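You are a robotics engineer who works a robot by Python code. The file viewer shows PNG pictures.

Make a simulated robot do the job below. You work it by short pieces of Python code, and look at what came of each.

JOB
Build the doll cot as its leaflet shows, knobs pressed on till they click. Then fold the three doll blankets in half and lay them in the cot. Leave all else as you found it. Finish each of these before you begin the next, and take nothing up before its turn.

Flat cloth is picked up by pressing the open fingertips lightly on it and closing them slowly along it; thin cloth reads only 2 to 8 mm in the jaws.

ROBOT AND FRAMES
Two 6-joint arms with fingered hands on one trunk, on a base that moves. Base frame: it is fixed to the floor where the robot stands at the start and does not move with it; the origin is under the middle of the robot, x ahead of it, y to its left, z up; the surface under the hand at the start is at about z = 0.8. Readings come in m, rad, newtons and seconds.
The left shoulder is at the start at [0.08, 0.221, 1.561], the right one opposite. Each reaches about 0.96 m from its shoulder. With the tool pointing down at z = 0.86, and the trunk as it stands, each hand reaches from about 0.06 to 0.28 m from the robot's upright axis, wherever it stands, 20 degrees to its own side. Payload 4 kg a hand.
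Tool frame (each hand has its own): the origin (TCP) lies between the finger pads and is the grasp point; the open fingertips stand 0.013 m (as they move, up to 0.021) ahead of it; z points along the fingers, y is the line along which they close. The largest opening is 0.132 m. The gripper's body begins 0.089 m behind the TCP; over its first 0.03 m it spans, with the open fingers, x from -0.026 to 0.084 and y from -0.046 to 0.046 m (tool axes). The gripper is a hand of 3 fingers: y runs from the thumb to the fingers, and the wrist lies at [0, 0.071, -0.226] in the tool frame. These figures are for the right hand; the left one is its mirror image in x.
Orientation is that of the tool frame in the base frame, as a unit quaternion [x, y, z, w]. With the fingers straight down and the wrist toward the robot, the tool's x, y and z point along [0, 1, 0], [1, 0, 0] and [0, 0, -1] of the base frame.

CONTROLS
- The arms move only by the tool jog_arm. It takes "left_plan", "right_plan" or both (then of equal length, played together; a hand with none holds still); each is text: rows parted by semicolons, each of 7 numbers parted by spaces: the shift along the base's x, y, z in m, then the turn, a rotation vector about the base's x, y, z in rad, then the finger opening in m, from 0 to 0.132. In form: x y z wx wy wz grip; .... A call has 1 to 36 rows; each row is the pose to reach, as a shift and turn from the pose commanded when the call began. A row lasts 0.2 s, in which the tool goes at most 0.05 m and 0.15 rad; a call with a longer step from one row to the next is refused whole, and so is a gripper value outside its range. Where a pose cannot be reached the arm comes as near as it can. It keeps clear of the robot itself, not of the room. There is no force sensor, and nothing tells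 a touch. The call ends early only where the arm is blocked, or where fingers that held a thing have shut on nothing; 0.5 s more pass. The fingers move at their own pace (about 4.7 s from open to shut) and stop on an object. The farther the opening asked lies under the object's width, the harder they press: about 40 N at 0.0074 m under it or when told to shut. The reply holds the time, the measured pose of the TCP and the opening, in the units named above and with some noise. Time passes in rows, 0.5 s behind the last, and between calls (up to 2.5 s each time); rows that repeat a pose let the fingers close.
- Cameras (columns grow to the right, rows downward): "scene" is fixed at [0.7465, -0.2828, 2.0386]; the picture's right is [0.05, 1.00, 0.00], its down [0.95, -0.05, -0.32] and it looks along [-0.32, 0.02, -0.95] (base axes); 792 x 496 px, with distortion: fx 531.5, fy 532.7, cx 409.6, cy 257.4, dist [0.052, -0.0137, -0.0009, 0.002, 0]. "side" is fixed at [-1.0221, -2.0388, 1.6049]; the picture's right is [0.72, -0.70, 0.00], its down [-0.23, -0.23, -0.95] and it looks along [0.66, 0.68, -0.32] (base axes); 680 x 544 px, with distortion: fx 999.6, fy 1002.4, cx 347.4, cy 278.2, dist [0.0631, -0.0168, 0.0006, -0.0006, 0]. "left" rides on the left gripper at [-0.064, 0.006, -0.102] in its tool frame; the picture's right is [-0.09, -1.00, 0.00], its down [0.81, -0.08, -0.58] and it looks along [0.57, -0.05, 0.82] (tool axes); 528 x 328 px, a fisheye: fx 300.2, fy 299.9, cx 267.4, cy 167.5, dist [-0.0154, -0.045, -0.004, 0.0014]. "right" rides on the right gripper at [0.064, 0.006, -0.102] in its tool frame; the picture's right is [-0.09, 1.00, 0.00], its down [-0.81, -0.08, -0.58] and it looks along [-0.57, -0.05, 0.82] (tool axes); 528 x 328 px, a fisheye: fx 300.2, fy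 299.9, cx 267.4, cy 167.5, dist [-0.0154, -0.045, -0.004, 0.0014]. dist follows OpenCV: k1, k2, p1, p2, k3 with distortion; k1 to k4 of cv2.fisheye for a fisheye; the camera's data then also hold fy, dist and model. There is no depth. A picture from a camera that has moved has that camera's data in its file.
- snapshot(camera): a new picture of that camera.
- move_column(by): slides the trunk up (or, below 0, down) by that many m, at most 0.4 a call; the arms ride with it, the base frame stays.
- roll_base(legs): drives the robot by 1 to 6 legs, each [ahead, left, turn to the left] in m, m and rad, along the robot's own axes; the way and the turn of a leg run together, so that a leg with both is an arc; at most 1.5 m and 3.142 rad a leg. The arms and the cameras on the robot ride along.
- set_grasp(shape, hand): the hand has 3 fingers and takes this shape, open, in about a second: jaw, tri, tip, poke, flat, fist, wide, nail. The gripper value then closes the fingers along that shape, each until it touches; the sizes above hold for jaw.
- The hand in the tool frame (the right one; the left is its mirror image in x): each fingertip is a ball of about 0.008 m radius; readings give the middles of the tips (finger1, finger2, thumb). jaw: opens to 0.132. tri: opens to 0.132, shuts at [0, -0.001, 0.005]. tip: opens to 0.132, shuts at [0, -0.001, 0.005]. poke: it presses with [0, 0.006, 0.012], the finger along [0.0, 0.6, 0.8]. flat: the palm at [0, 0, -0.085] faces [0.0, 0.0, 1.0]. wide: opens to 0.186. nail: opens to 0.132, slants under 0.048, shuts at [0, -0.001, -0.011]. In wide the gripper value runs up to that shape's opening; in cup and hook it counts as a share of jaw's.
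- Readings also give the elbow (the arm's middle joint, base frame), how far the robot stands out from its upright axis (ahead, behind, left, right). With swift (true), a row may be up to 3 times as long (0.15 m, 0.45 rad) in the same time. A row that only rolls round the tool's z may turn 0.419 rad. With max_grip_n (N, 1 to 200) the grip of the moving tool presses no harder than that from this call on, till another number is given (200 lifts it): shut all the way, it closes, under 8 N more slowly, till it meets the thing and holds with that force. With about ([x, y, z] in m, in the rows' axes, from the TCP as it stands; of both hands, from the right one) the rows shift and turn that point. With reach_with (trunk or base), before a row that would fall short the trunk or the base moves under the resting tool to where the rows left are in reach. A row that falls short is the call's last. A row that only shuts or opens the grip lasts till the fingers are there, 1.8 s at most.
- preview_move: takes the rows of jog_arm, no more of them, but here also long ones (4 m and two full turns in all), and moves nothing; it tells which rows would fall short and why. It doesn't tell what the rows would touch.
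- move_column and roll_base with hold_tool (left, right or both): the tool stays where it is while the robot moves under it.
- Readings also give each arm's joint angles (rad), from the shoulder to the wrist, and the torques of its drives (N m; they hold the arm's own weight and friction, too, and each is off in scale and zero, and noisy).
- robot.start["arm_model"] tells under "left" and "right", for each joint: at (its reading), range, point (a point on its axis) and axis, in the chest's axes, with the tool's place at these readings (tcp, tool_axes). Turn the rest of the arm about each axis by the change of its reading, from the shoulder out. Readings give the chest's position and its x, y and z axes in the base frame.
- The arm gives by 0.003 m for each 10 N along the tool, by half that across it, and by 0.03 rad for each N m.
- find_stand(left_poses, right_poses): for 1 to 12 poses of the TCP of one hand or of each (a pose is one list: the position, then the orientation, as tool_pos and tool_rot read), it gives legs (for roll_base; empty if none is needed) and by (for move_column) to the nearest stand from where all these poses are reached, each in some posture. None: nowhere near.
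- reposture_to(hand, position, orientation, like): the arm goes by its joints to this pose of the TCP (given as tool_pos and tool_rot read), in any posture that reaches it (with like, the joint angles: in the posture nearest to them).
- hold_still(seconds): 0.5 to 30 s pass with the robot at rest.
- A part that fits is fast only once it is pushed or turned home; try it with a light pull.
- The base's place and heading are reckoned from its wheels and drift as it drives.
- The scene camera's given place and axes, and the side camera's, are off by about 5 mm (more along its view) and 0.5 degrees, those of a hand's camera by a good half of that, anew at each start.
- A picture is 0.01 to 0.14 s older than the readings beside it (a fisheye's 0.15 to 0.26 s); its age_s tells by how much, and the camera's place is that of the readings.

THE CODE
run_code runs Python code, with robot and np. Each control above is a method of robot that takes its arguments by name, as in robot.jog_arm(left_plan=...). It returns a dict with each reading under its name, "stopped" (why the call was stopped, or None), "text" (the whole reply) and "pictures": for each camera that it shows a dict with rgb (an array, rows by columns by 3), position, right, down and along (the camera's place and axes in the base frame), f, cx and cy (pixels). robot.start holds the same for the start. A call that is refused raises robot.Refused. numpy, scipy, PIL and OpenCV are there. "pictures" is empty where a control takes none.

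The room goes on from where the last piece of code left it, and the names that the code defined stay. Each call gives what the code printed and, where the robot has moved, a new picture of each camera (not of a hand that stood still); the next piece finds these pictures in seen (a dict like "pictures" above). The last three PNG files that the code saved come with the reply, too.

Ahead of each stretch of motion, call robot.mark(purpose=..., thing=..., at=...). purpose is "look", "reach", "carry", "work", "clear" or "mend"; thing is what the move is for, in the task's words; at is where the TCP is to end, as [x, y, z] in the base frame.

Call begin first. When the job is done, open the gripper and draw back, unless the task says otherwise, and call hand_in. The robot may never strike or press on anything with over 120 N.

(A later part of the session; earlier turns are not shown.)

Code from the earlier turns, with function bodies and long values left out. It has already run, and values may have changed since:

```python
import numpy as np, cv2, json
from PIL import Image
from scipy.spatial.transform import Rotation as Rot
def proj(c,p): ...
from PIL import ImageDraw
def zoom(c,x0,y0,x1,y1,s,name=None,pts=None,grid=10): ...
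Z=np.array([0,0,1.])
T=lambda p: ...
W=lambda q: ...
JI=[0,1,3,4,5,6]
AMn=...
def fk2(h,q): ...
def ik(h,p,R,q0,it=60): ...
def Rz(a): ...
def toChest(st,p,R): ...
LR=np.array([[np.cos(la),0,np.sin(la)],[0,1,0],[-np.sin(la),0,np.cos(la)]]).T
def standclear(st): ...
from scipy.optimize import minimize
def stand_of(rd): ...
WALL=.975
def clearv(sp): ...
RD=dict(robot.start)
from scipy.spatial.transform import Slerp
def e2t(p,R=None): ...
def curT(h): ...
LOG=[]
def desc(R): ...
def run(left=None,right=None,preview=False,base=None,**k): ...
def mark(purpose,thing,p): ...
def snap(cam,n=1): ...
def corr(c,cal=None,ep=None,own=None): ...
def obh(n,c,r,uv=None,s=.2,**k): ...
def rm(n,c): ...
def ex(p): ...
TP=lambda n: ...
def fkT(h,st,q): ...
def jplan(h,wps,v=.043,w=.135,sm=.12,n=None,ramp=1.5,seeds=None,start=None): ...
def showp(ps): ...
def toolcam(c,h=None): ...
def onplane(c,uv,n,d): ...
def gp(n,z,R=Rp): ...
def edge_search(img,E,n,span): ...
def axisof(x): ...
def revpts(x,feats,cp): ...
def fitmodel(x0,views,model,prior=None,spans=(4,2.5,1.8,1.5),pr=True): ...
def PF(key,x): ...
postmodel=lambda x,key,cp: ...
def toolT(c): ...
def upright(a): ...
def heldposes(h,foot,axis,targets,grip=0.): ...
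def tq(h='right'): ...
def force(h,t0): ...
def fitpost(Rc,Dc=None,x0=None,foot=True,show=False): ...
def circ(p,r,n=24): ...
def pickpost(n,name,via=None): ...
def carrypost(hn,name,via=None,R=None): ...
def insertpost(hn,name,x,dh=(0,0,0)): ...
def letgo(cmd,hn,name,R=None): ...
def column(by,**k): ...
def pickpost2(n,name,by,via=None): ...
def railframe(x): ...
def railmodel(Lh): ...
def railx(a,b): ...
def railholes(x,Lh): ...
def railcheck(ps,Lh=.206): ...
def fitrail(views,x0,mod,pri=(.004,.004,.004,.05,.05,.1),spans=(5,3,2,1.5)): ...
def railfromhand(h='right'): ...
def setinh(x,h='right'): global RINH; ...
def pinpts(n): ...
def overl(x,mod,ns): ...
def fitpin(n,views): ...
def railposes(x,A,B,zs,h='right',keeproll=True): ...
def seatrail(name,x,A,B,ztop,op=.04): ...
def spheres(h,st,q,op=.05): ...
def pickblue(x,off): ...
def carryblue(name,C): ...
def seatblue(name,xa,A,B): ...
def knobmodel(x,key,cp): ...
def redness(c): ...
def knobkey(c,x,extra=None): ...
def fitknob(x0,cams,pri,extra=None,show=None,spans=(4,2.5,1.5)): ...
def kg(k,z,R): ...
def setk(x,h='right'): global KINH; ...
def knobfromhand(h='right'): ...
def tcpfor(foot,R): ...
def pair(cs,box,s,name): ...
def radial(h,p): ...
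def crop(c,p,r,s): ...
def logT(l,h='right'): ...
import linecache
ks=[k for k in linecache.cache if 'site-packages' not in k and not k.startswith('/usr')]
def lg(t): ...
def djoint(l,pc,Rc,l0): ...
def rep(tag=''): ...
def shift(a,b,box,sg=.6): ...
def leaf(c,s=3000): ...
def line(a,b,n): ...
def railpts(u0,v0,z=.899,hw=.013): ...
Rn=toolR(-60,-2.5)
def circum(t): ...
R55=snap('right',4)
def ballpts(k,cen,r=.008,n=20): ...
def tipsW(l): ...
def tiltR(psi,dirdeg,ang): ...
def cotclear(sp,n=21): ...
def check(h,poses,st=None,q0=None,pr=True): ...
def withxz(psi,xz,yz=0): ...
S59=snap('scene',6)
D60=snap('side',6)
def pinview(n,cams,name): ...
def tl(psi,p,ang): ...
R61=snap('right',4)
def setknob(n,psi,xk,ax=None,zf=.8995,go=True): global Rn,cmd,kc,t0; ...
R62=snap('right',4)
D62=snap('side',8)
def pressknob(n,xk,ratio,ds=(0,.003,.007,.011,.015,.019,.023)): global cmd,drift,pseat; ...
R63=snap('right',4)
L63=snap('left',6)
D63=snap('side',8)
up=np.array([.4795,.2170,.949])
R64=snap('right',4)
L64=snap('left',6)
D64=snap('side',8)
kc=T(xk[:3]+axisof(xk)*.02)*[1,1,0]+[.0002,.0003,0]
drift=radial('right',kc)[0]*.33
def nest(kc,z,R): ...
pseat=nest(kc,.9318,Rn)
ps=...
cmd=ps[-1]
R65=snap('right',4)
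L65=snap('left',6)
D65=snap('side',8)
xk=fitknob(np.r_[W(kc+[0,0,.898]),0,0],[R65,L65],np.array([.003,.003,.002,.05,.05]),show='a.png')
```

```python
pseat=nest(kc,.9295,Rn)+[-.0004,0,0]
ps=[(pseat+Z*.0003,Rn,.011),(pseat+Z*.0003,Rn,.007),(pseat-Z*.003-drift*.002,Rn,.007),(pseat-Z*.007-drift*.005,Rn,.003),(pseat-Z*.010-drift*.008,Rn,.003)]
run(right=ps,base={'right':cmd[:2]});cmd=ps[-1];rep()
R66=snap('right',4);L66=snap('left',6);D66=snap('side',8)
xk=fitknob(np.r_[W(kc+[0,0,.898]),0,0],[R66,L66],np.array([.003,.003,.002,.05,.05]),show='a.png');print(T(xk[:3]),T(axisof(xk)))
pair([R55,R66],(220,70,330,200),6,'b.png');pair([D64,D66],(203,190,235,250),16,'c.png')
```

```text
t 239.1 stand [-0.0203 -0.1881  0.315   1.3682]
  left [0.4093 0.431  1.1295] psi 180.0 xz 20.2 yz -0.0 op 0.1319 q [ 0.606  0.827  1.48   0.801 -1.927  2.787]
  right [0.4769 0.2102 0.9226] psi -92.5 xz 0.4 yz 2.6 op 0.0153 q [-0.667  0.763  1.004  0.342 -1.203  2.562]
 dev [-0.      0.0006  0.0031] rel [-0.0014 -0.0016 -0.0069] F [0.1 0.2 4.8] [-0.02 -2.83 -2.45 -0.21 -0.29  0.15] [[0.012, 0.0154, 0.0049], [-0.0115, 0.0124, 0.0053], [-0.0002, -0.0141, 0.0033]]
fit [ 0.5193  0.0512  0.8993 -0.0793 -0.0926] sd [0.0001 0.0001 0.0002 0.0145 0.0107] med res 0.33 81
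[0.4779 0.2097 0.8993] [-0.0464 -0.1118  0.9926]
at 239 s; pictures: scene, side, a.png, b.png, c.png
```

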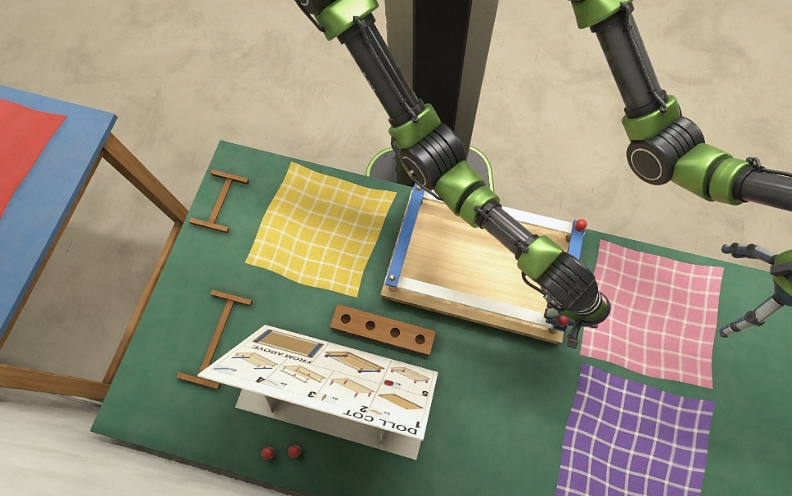

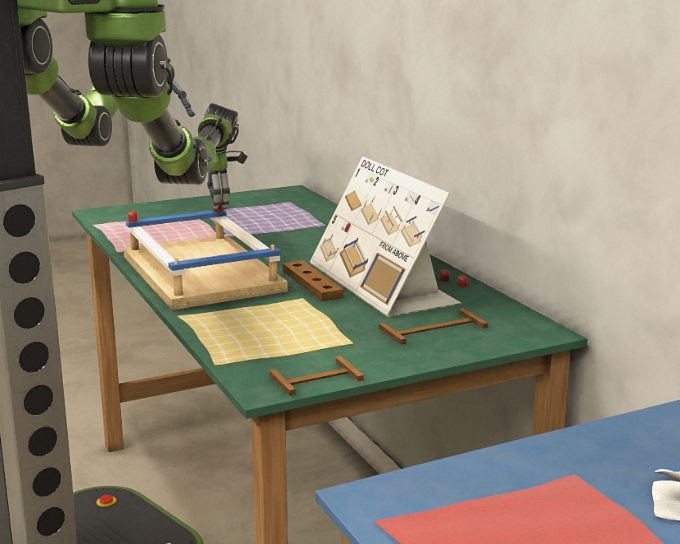

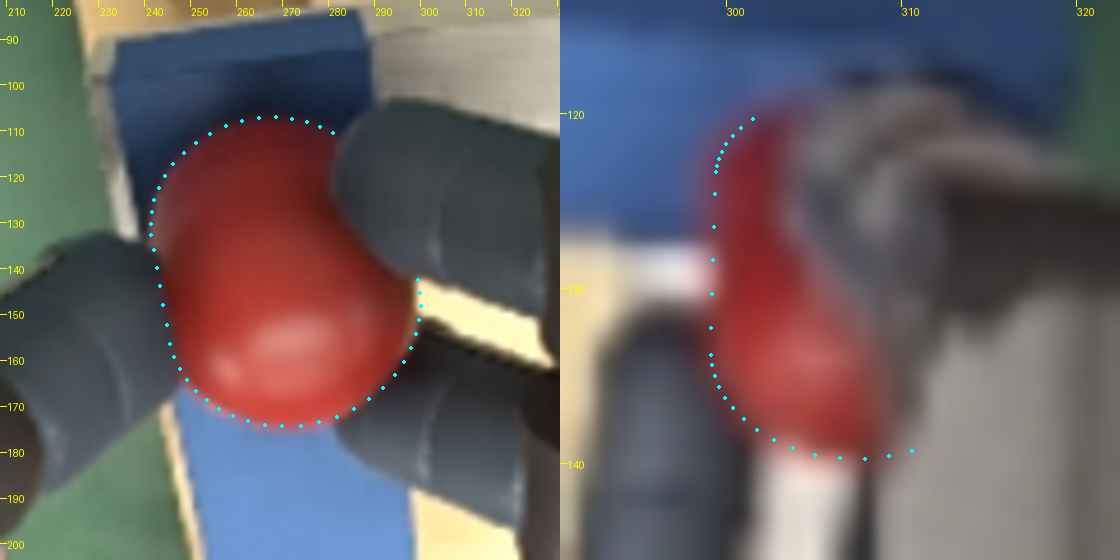

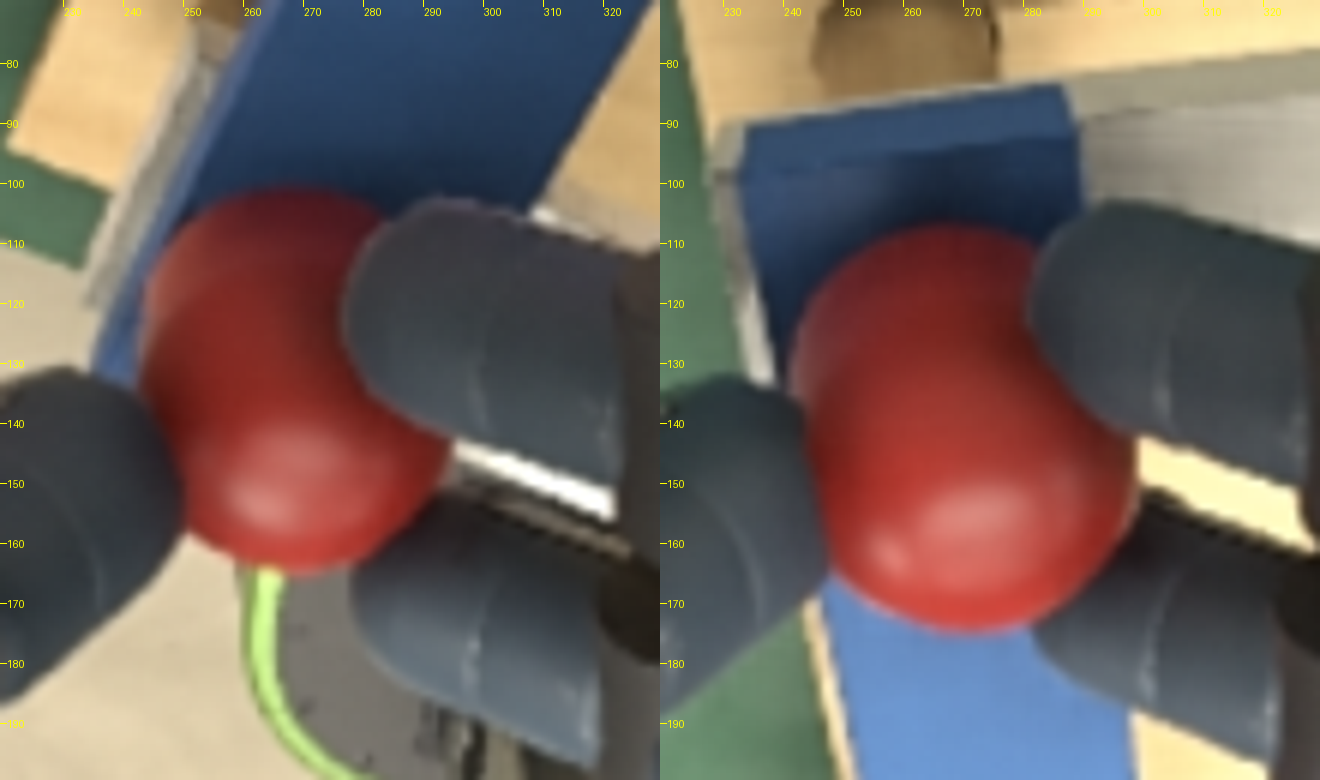

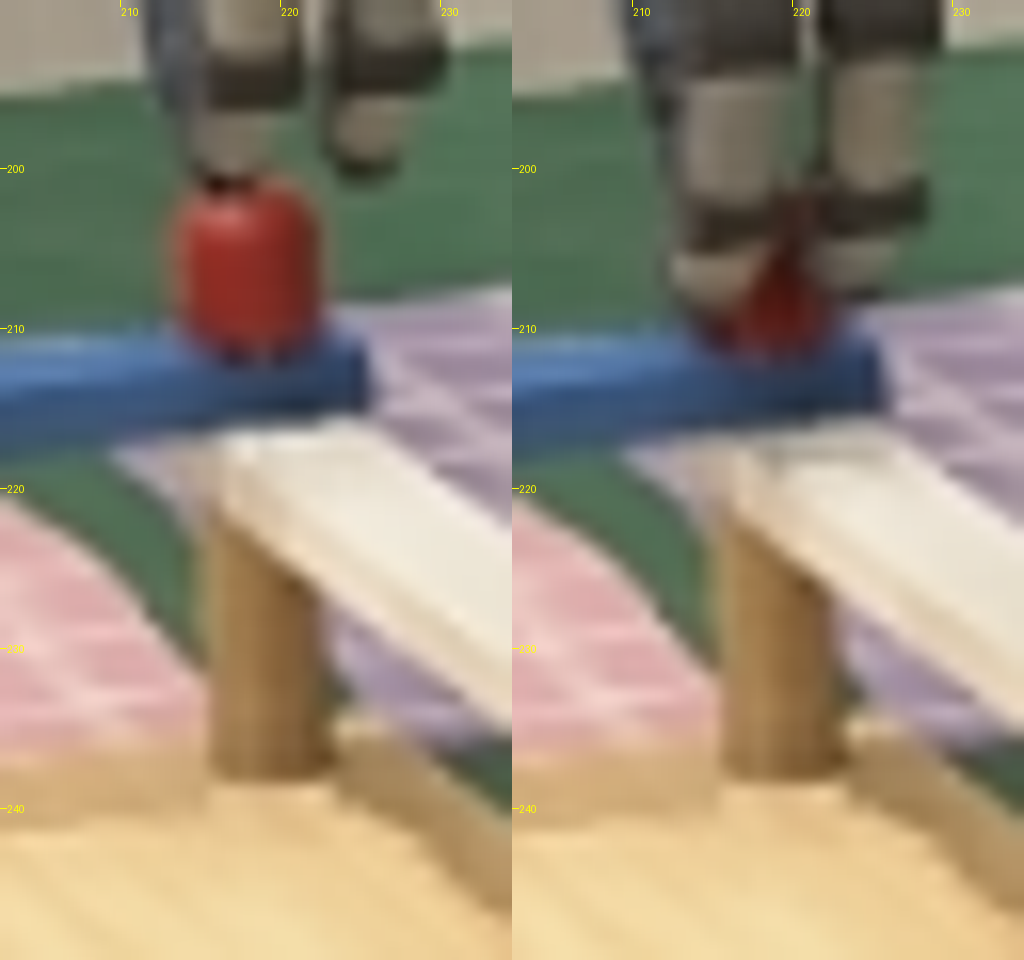

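```python
foot=T(xk[:3]);ax=np.array([-.03,-.085,1]);ax/=np.linalg.norm(ax)
pseat,Rs,_=heldposes('right',foot,ax,[np.array([.4786,.2105,foot[2]+.0005])])[0];print(pseat,desc(Rs))
sl=Slerp([0,1],Rot.from_matrix([Rn,Rs]))
ps=[((cmd[0]+pseat-Z*.003)/2,sl(.5).as_matrix(),.003),(pseat-Z*.004-drift*.003,Rs,.003)]+[(pseat-Z*d-drift*(d-.002),Rs,.003) for d in(.009,.015,.021)]
run(right=ps,base={'right':cmd[:2]});cmd=ps[-1];rep()
R67=snap('right',4);L67=snap('left',6);D67=snap('side',8)
xk=fitknob(np.r_[W(kc+[0,0,.898]),0,0],[R67,L67],np.array([.003,.003,.002,.05,.05]),show='a.png');print(T(xk[:3]),T(axisof(xk)))
print([T(x).round(4) for x in tipsW(LOG[-1])])
pair([R66,R67],(220,70,330,200),6,'b.png');pair([D64,D66,D67],(203,190,235,250),16,'c.png')
```

```text
[0.4783 0.2129 0.923 ] psi -92.3 xz -1.1 yz 7.5
t 240.6 stand [-0.0227 -0.1897  0.315   1.3685]
  left [0.4081 0.4302 1.1302] psi 179.9 xz 20.3 yz -0.1 op 0.1319 q [ 0.606  0.827  1.475  0.799 -1.923  2.784]
  right [0.4766 0.212  0.9185] psi -92.4 xz -0.5 yz 6.9 op 0.0167 q [-0.677  0.845  0.848  0.311 -1.199  2.569]
 dev [0.0016 0.0044 0.0165] rel [-0.0017 -0.001  -0.0045] F [ 1.4  1.7 27.4] [ -0.27 -18.58 -12.08  -0.58  -1.47   0.24] [[0.0122, 0.0161, 0.0047], [-0.0114, 0.0139, 0.0045], [0.0006, -0.0132, 0.0014]]
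fit [ 0.5193  0.0508  0.8978 -0.0543 -0.0341] sd [0.0001 0.0001 0.0002 0.0161 0.0097] med res 0.39 81
[0.4779 0.2093 0.8978] [-0.041  -0.0492  0.9979]
[array([0.4881, 0.1949, 0.9156]), array([0.4646, 0.1981, 0.9158]), array([0.4777, 0.2249, 0.9155])]
at 241 s; pictures: scene, right, side, a.png, b.png, c.png
```

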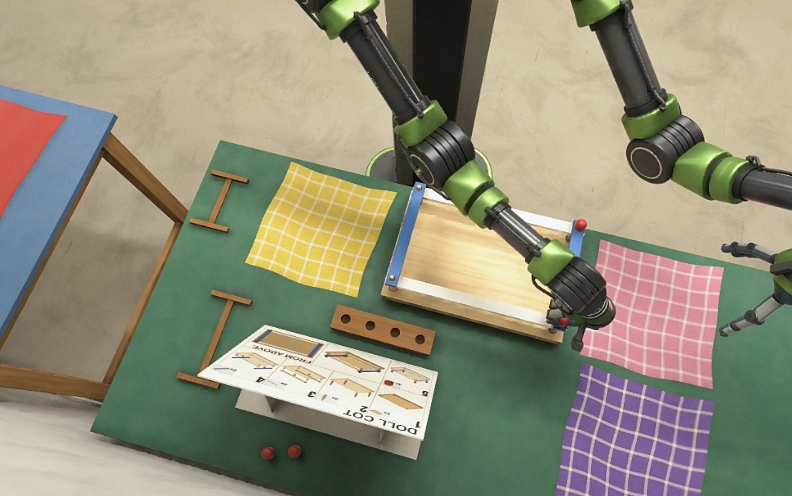

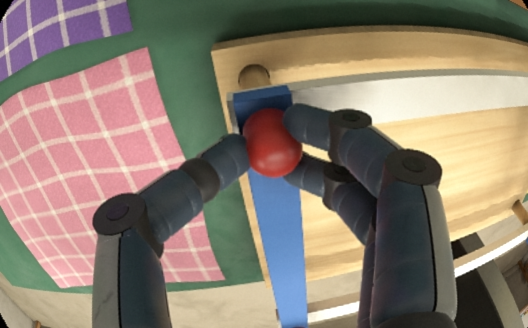

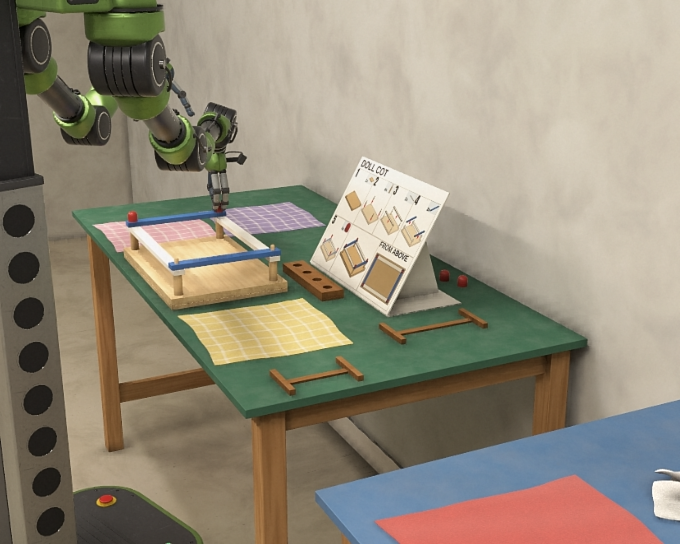

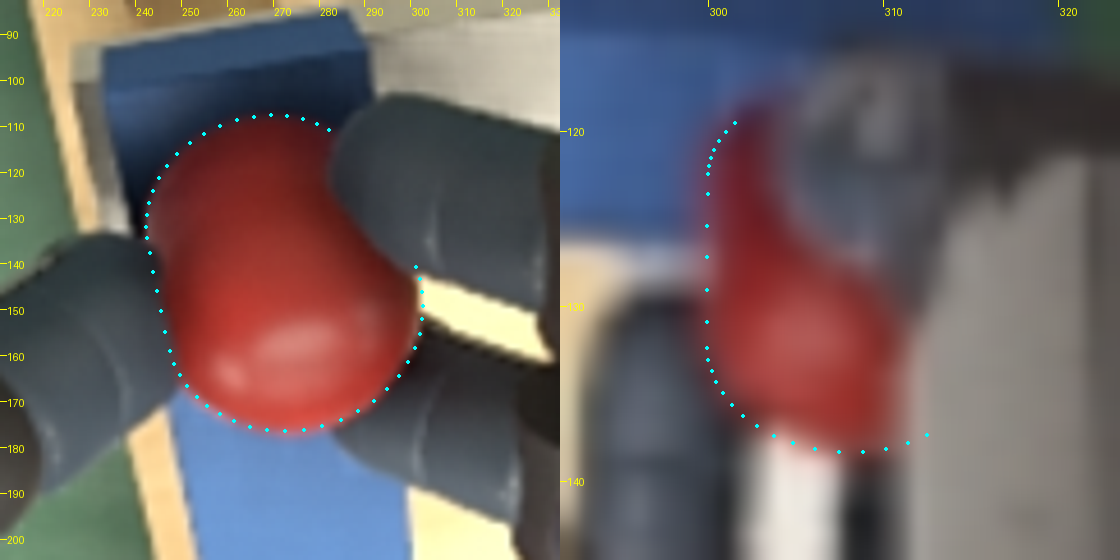

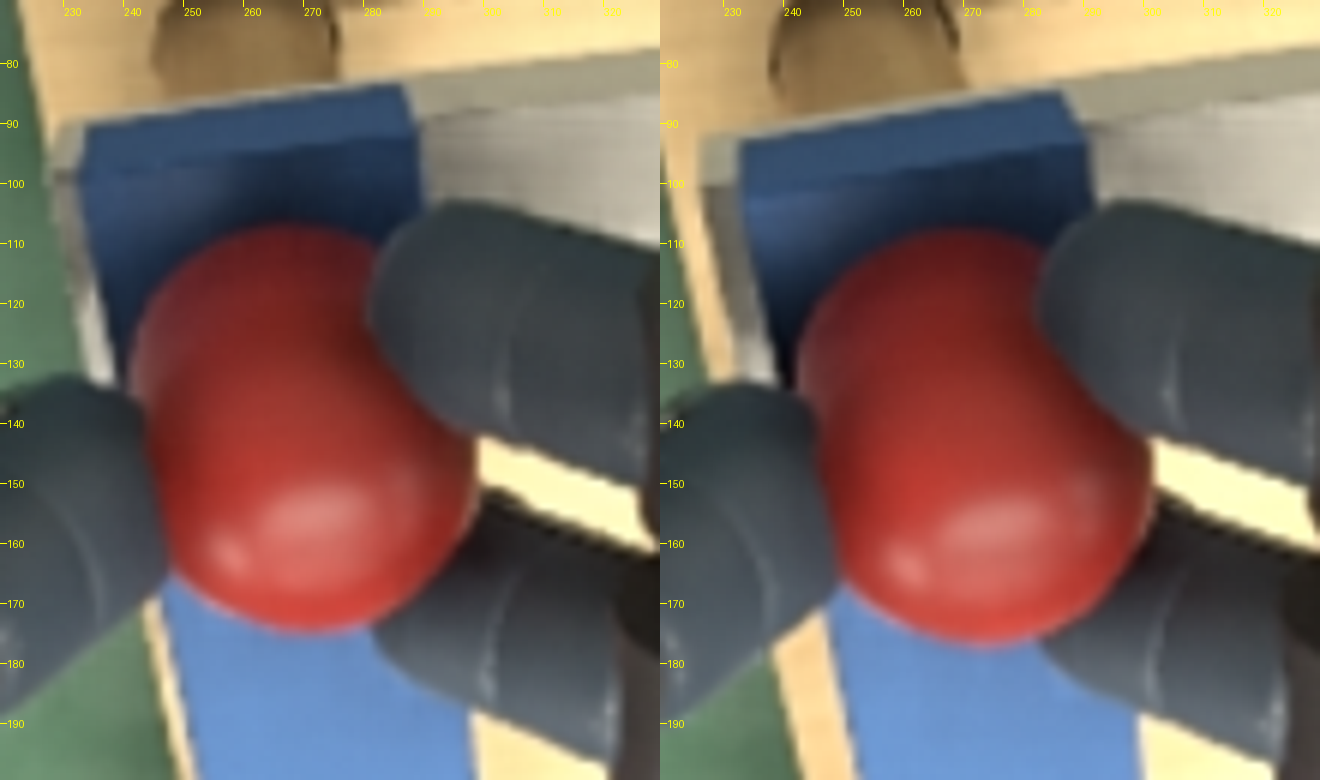

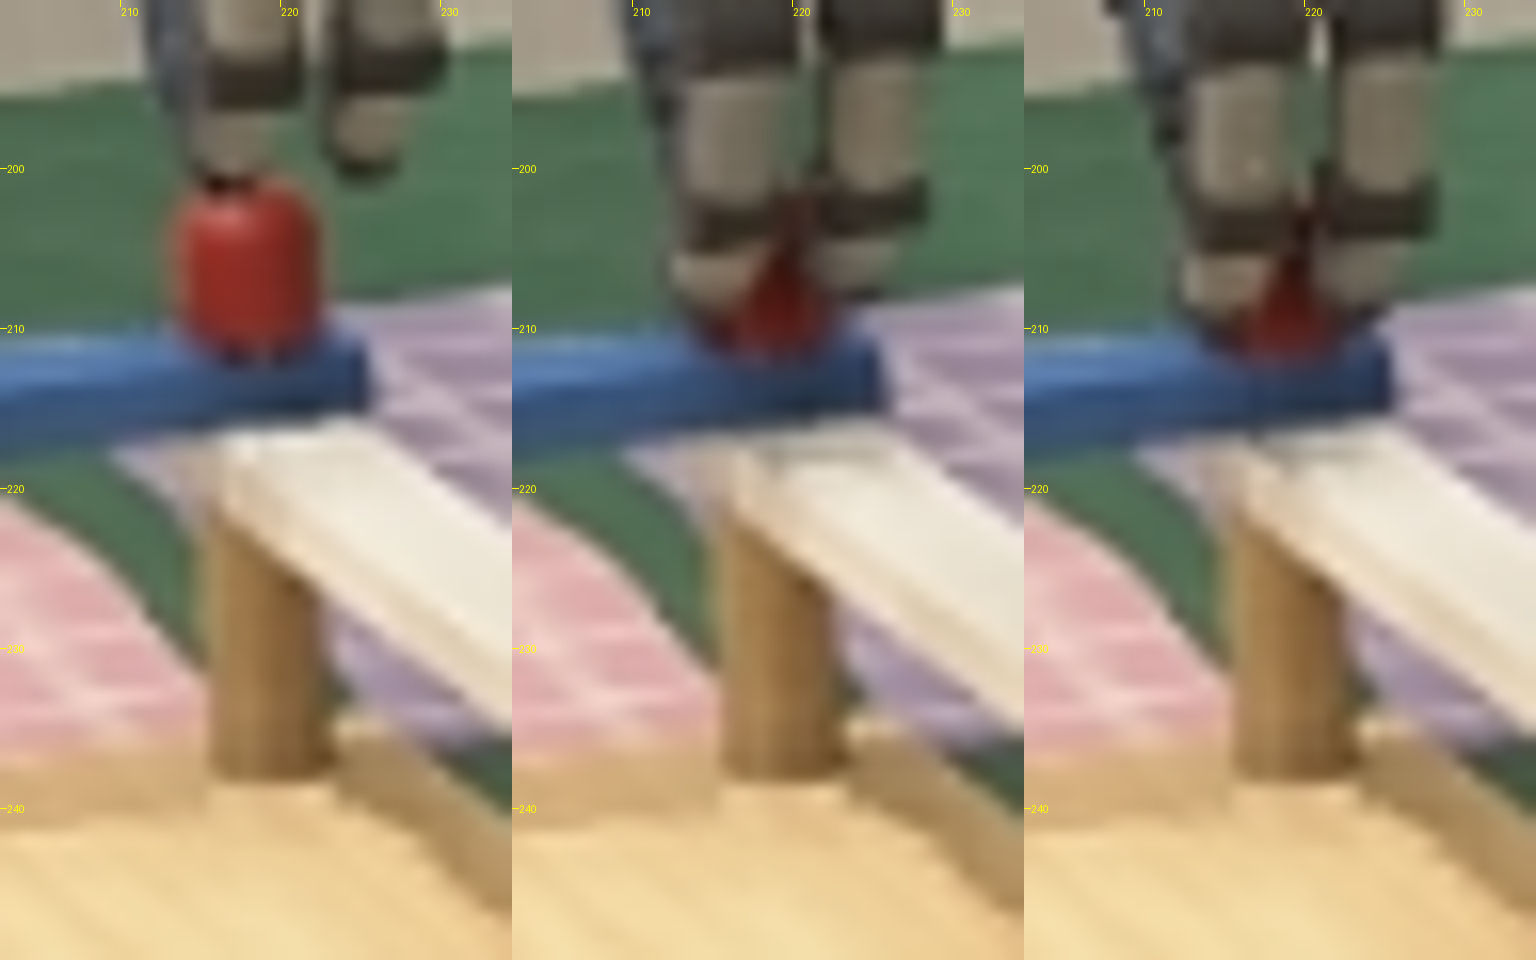

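```python
dr=drift*.85
ps=[(pseat-Z*d-dr*(d-.002),Rs,.003) for d in(.026,.030,.033,.033,.024,.014,.006)]+[(pseat+Z*d,Rs,.003) for d in(-.001,.002)]
mark('work','second knob: press it home and check it with a light pull',pseat+Z*.002)
run(right=ps,base={'right':cmd[:2]});cmd=ps[-1];rep()
R68=snap('right',4);L68=snap('left',6);D68=snap('side',8)
print('blue',shift(D64,D68,(195,208,212,222)),'white',shift(D64,D68,(222,217,240,235)))
pair([R67,R68],(220,70,330,200),6,'b.png');pair([D64,D67,D68],(203,190,235,250),16,'c.png')
```

```text
t 242.8 stand [-0.02   -0.1876  0.3149  1.3681]
  left [0.4091 0.431  1.1301] psi 179.9 xz 20.3 yz -0.1 op 0.1319 q [ 0.606  0.827  1.482  0.801 -1.929  2.789]
  right [0.4771 0.2122 0.9238] psi -92.3 xz -1.1 yz 7.6 op 0.0157 q [-0.679  0.852  0.857  0.309 -1.229  2.58 ]
 dev [-0.0013 -0.0007 -0.0012] rel [-0.0013 -0.0007  0.0008] F [-0.8  0.9 -4.5] [ 0.34  3.44  1.32 -0.35  0.09  0.06] [[0.0121, 0.0171, 0.0062], [-0.0117, 0.0132, 0.0047], [-0.0002, -0.0115, 0.0006]]
blue [-3.74 -2.13] white [ 0.03 -2.77]
at 243 s; pictures: scene, right, side, b.png, c.png
```

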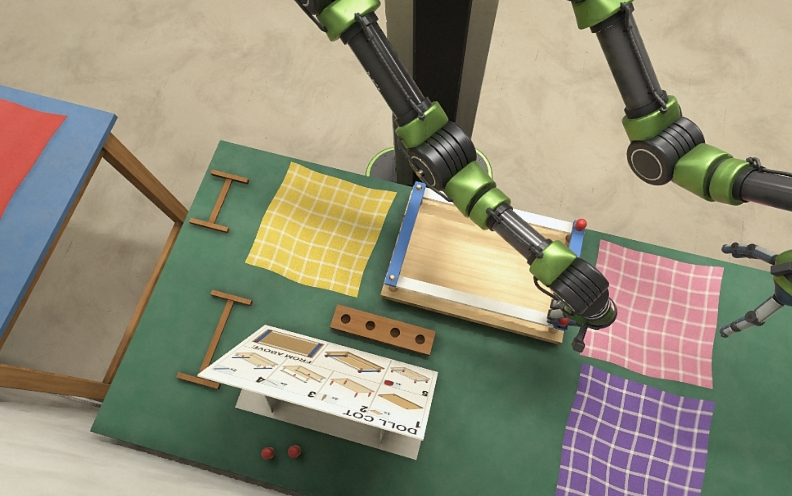

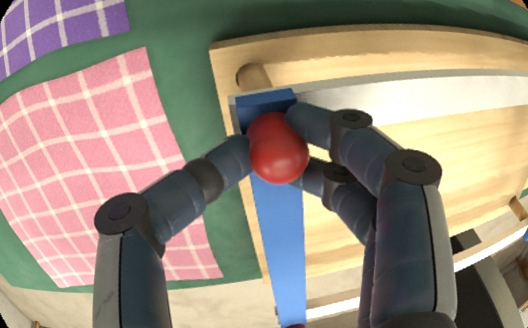

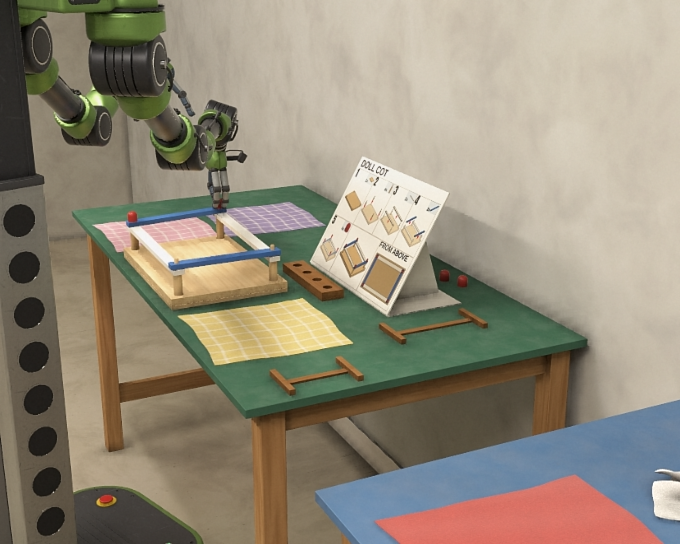

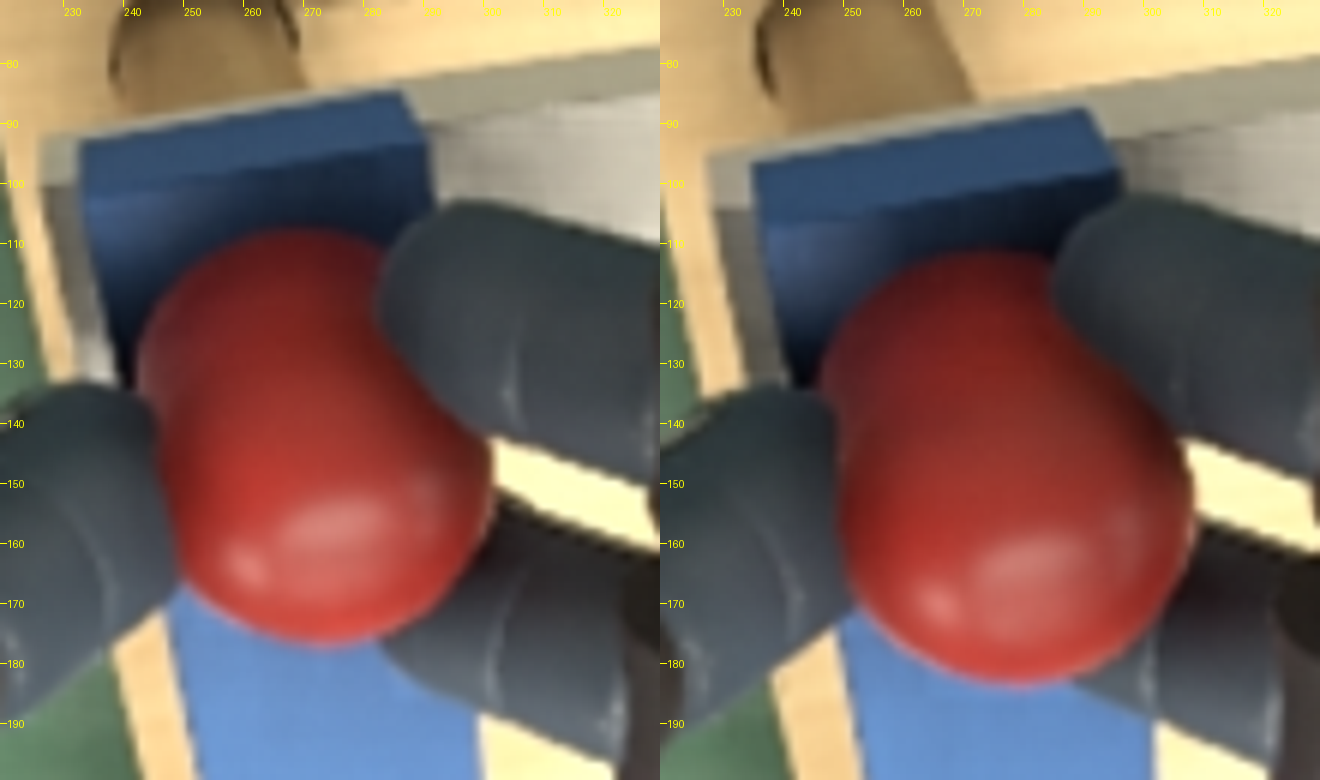

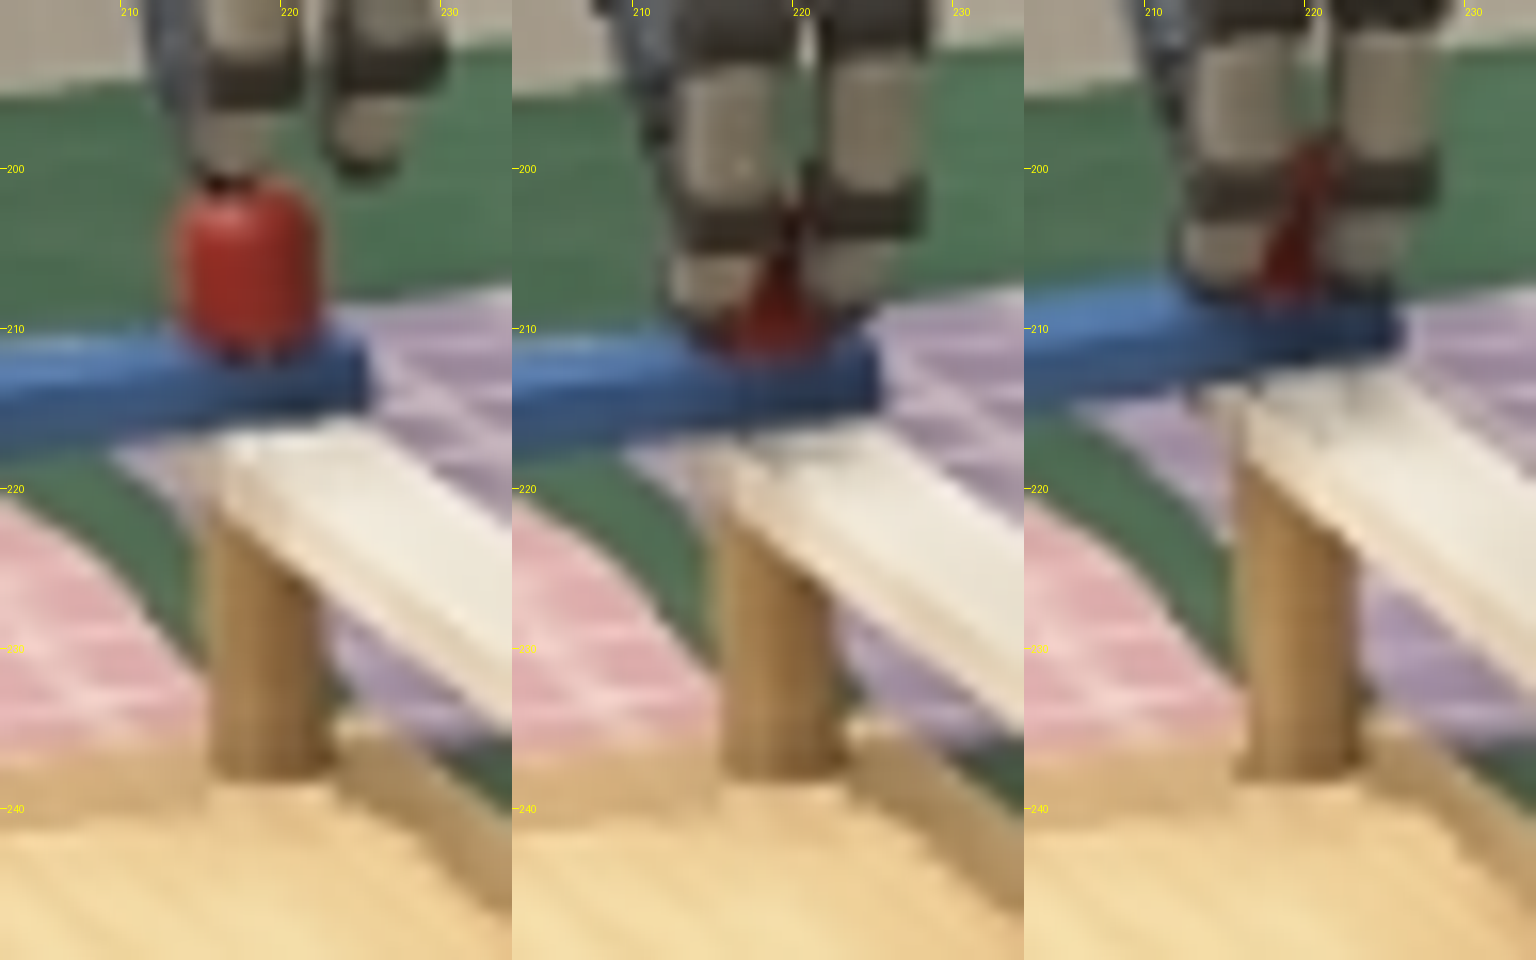

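```python
p,R=curT('right');c0=cmd[0]
mark('clear','second knob',p+Z*.04)
dn=c0+[.0005,.0008,-.0125]
ps=[(c0+(dn-c0)*f,Rs,.003) for f in(.35,.7,1.)]+[(dn+Z*.002,Rs,.003),(dn+Z*.002,Rs,.038)]+[(dn+Z*d,Rs,.038) for d in(.010,.025,.042,.052)]
run(right=ps,base={'right':cmd[:2]});cmd=ps[-1]
R69=snap('right',4);L69=snap('left',6);D69=snap('side',8);S69=snap('scene',8)
print('blue',shift(D64,D69,(195,208,212,222)),'white',shift(D64,D69,(222,217,240,235)))
xk=fitknob(np.r_[W(kc+[0,0,.898]),0,0],[R69,L69,D69],np.array([.003,.003,.002,.05,.05]));print(T(xk[:3]),T(axisof(xk)))
pair([D64,D69],(203,190,235,250),16,'c.png');zoom(D69,115,195,295,315,8,'b.png')
```

```text
t 246.0 stand [-0.0198 -0.1876  0.315   1.3682]
  left [0.4095 0.431  1.1296] psi 180.0 xz 20.2 yz -0.0 op 0.1319 q [ 0.606  0.827  1.482  0.801 -1.929  2.789]
  right [0.478  0.213  0.9647] psi -92.3 xz -1.1 yz 7.6 op 0.0383 q [-0.677  0.869  0.944  0.3   -1.326  2.611]
blue [-0.18 -0.08] white [ 0.26 -0.1 ]
fit [ 0.521   0.0501  0.8977 -0.0075  0.0007] sd [0.0001 0.0001 0.0002 0.0094 0.0071] med res 0.34 168
[0.4798 0.2092 0.8977] [-0.0073 -0.0017  1.    ]
at 246 s; pictures: scene, right, side, c.png, b.png
```

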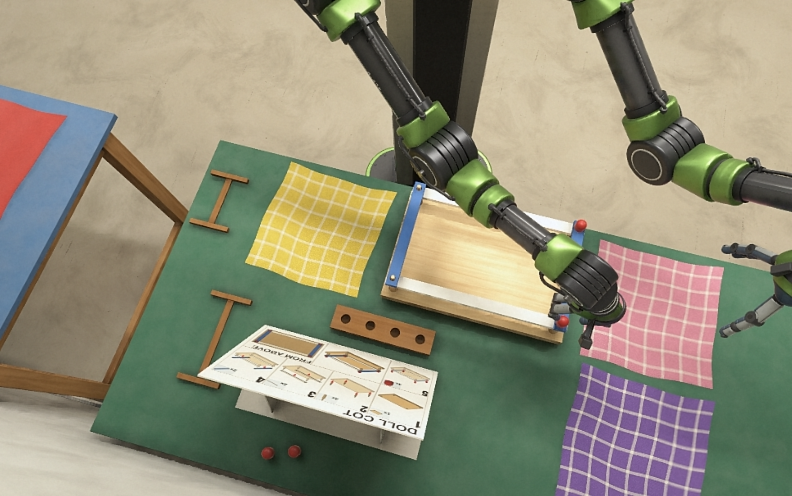

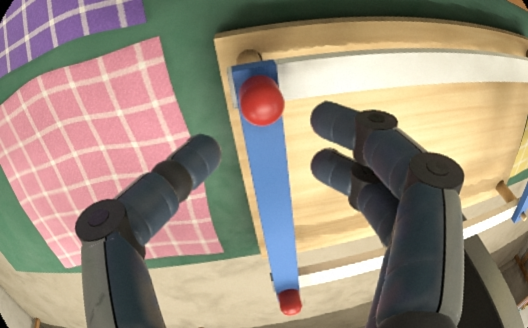

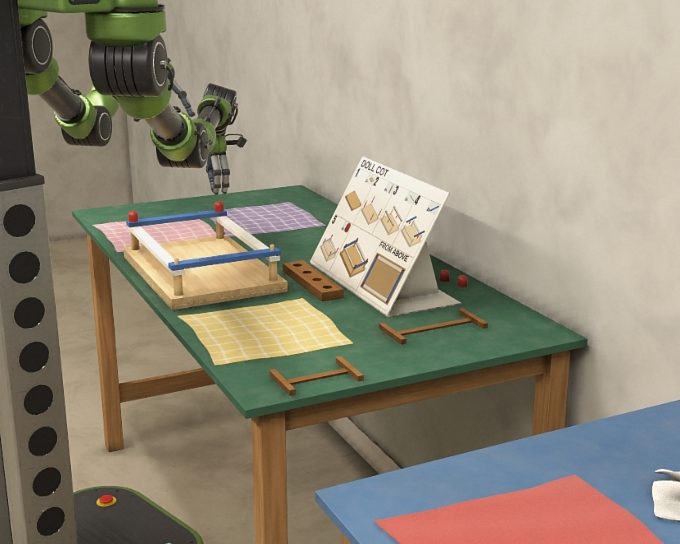

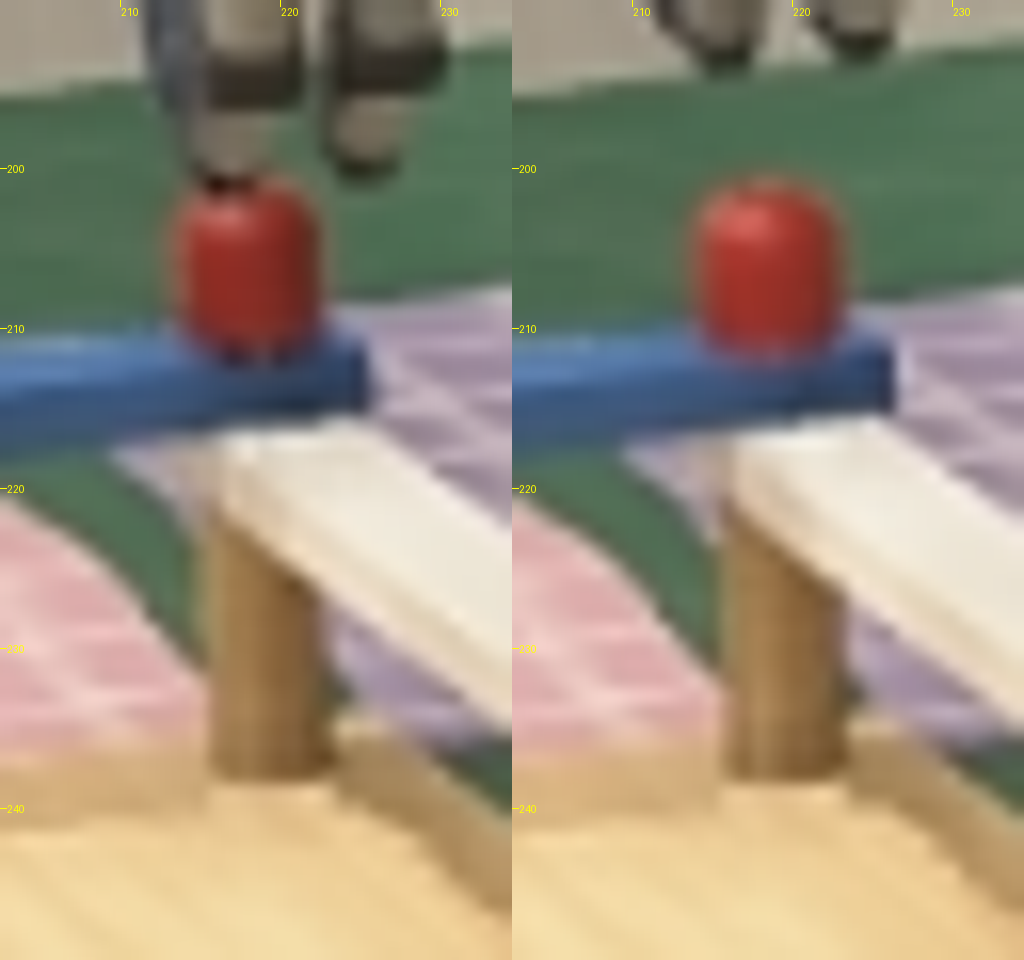

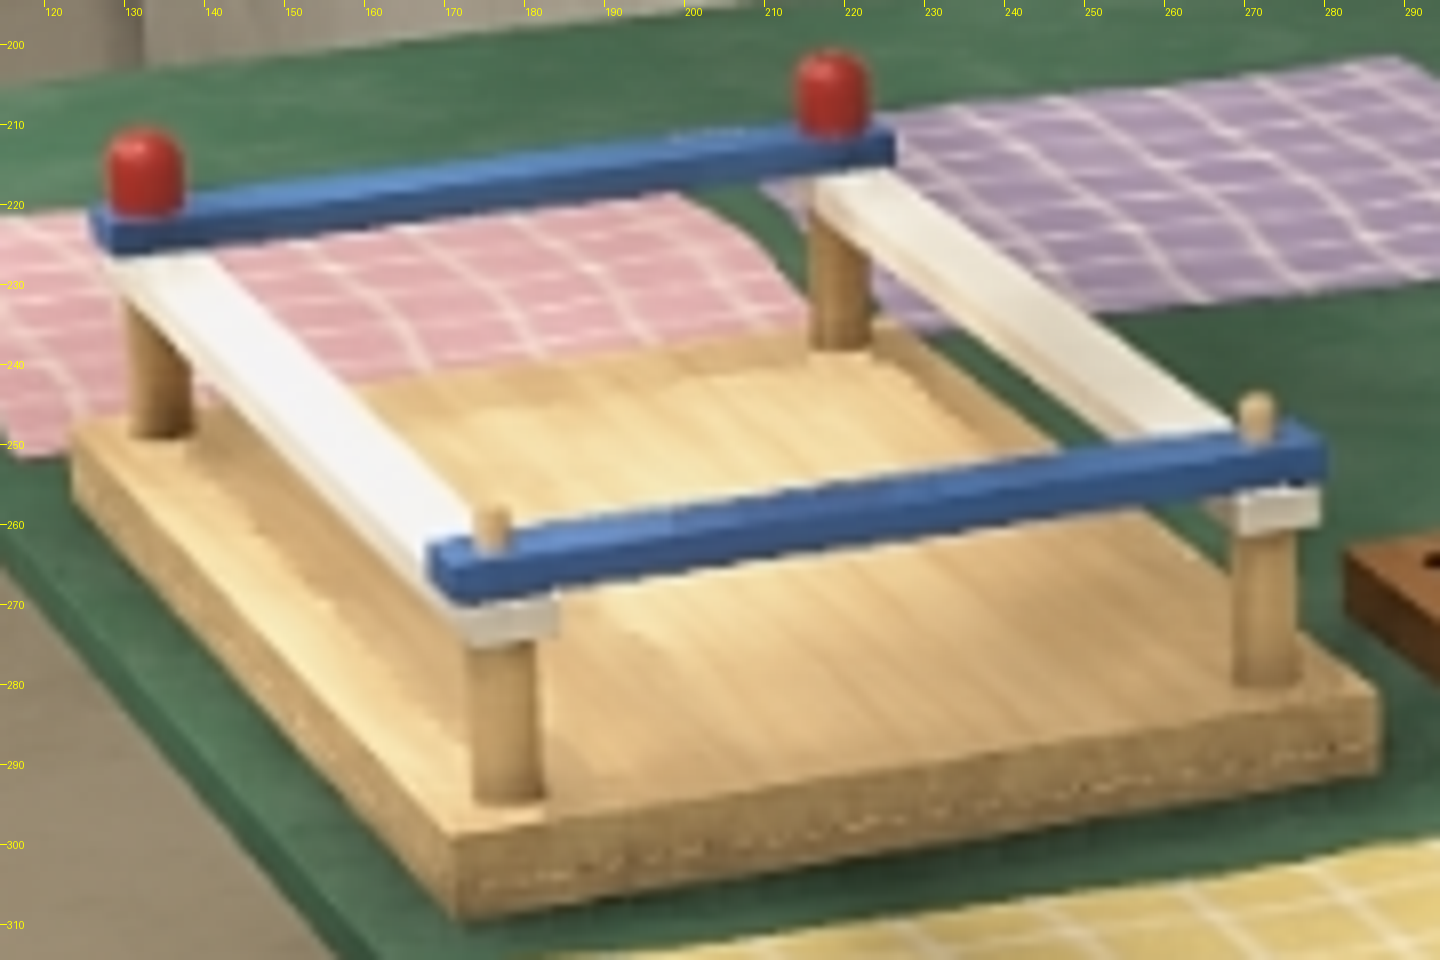

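```python
print(WALL,LR)
TIPS=np.array([[.012,.0145,.005],[-.012,.0145,.005],[0,-.0165,.0035]])
def search4(K,span,seed,st0=None,fix=False,h='right',q4min=.45,colm=.02,legm=.02):
    rng=np.random.default_rng(seed)
    def un(x):
        q=np.zeros(7);q[JI]=x[4:10];return x[:4],q
    def pose(x):
        st,q=un(x);p,R,_,_=fk2(h,q);Rc=Rz(st[2]);return Rc@p+np.array([st[0],st[1],st[3]]),Rc@R
    def ineq(x):
        st,q=un(x);p,R=pose(x);sc=standclear(st);z=TIPS@R[2]
        return np.r_[clearv(spheres(h,st,q,.036))-x[10],sc[0]-colm,sc[1]-legm,span-(z[:,None]-z[None]).ravel(),-R[2,2]-.5]
    st=np.array([[.22,-.37,0,1.25],[0,-.46,.6,1.1],[.18,-.36,.3,1.3],[.2,-.2,.3,1.5],[.22,-.37,-.2,1.45],[-.07,-.6,1.,1.1]][seed%6]) if st0 is None else np.array(st0,float)
    psi=(-30,-150,0,180,-90,-60,30,150)[(seed//6)%8]
    R=tiltR(psi+rng.uniform(-15,15),80,20)
    pc,Rc=toChest(st,K,R);q,e=ik(h,pc,Rc,[0,.8,0,1.,.8,-1.2,1.5 if psi<=0 else -1.5])
    rg=AMn[h]['rg'][JI]+np.array([.08,-.08]);rg[2,0]=q4min
    b=[(-.3,.3),(-1,.5),(-1.5,1.5),(1.05,1.58)]+[tuple(r) for r in rg]+[(-1,1)]
    if fix:
        for i in range(3): b[i]=(st[i]-1e-6,st[i]+1e-6)
    x0=np.clip(np.r_[st,q[JI],-.03],[a for a,_ in b],[a for _,a in b])
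    r=minimize(lambda x:-x[10],x0,method='SLSQP',bounds=b,constraints=[dict(type='ineq',fun=ineq),dict(type='eq',fun=lambda x:pose(x)[0]-K)],options=dict(maxiter=80))
    p,R=pose(r.x);st,q=un(r.x)
    return np.linalg.norm(p-K)<1e-3 and ineq(r.x).min()>-1e-3,r.x[10],st,q,R
import time
K3=np.array([.901,-.335,.820]);K4=np.array([.884,-.280,.820]);t_=time.time()
for K,nm in((K4,'K4'),):
  for span in(.012,):
    res=[search4(K,span,s) for s in range(48)];res=[r for r in res if r[0]];res.sort(key=lambda r:-r[1]);seen_=[]
    for ok,c,s_,q,R in res:
        key=(round(c,3),round(s_[2],1))
        if key in seen_: continue
        seen_.append(key);print(nm,span,'clear %.3f'%c,s_.round(3),desc(R),q[JI].round(2))
print(time.time()-t_)
```

```text
0.975 [[ 0.5033  0.     -0.8641]
 [ 0.      1.      0.    ]
 [ 0.8641  0.      0.5033]]
K4 0.012 clear 0.011 [ 0.152 -0.146  0.619  1.481] psi 7.4 xz 1.0 yz 10.0 [ 0.62  0.71  0.45 -0.05 -1.69 -0.13]
K4 0.012 clear 0.010 [ 0.152 -0.146  0.619  1.496] psi -44.7 xz -3.5 yz 14.0 [ 0.62  0.69  0.45  0.28 -1.51  0.74]
K4 0.012 clear 0.005 [ 0.235 -0.38   0.     1.206] psi -37.5 xz 30.0 yz -8.8 [-0.28  0.69  1.17  1.03 -1.85  1.09]
K4 0.012 clear -0.001 [ 0.235 -0.38  -0.     1.203] psi -85.6 xz 0.0 yz -20.0 [-0.29  0.7   1.17  1.01 -1.54  1.94]
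K4 0.012 clear -0.018 [-0.05  -0.559  0.98   1.058] psi -99.9 xz -0.0 yz -20.0 [ 0.7   1.28  0.45  0.95 -1.28  1.95]
K4 0.012 clear -0.022 [ 0.212 -0.109  0.181  1.563] psi 122.7 xz -21.2 yz 13.9 [ 0.18  0.46  0.58 -0.44 -0.57 -1.65]
K4 0.012 clear -0.022 [ 0.223 -0.128 -0.09   1.522] psi -167.3 xz -13.1 yz -8.5 [-0.09  0.59  0.45  1.02 -0.41  2.16]
K4 0.012 clear -0.022 [ 0.198 -0.149  0.283  1.562] psi 146.7 xz -24.5 yz 8.6 [ 0.28  0.43  0.61 -0.06 -0.37 -2.32]
K4 0.012 clear -0.022 [ 0.075 -0.127  0.856  1.531] psi 159.2 xz 8.1 yz -9.1 [ 0.86  0.56  0.48 -1.03 -0.45 -2.  ]
K4 0.012 clear -0.022 [ 0.124 -0.141  0.445  1.535] psi 140.4 xz -18.2 yz 6.6 [ 0.45  0.59  0.45 -0.4  -0.44 -2.01]
K4 0.012 clear -0.022 [ 0.123 -0.135  0.458  1.536] psi 161.5 xz -10.7 yz 0.2 [ 0.46  0.59  0.45 -0.21 -0.34 -2.58]
K4 0.012 clear -0.023 [-0.014  0.069  0.732  1.408] psi -137.1 xz 30.0 yz -8.8 [ 1.12  0.75  0.45  1.06 -0.61  1.12]
K4 0.012 clear -0.026 [-0.115 -0.058  0.786  1.234] psi 135.2 xz -30.0 yz -8.8 [ 0.99  0.86  0.76 -0.13 -0.65 -2.34]
K4 0.012 clear -0.026 [ 0.235 -0.184 -0.001  1.508] psi -95.9 xz 10.7 yz -15.6 [-0.    0.59  0.45  1.15 -1.07  1.01]
K4 0.012 clear -0.026 [ 0.184 -0.204  0.34   1.529] psi -147.0 xz -15.5 yz -7.4 [ 0.34  0.55  0.49  1.08 -0.71  1.91]
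K4 0.012 clear -0.026 [ 0.207 -0.168  0.215  1.367] psi -51.4 xz 6.1 yz -17.4 [ 0.27  0.83  0.45  0.81 -1.91  0.84]
19.391164779663086
at 246 s; pictures: none, as the robot has not moved
```

```python
def stof(l):
    cp,cR=stand_of(l);p,R=e2t(cp,cR);return np.array([p[0],p[1],np.arctan2(R[1,0],R[0,0]),p[2]])
def sphover(c,l,box,s,h='right',op=.036):
    kk=corr(c);sp=spheres(h,stof(l),np.array(l[h+'_joint angles']),op);im=zoom(kk,*box,s);d=ImageDraw.Draw(im)
    for x in sp:
        E=proj(kk,ballpts(kk,W(x[:3]),x[3],40));E=(E-box[:2]+.5)*s;d.line([tuple(e) for e in np.r_[E,E[:1]]],fill=(0,255,255))
    return im
box=np.array([330,150,550,350]);o=Image.new('RGB',(1760,800));o.paste(sphover(D60,lg(218.3),box,4),(0,0));o.paste(zoom(D60,*box,4),(880,0));o.save('a.png')
box=np.array([40,200,240,400]);o=Image.new('RGB',(1760,880));o.paste(sphover(S59,lg(215.1),box,4.4),(0,0));o.paste(zoom(S59,*box,4.4),(880,0));o.save('b.png')
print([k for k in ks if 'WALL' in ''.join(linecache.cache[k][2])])
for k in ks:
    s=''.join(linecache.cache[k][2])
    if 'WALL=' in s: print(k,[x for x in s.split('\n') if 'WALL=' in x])
```

```text
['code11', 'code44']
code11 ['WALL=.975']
at 246 s; pictures: a.png, b.png
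```

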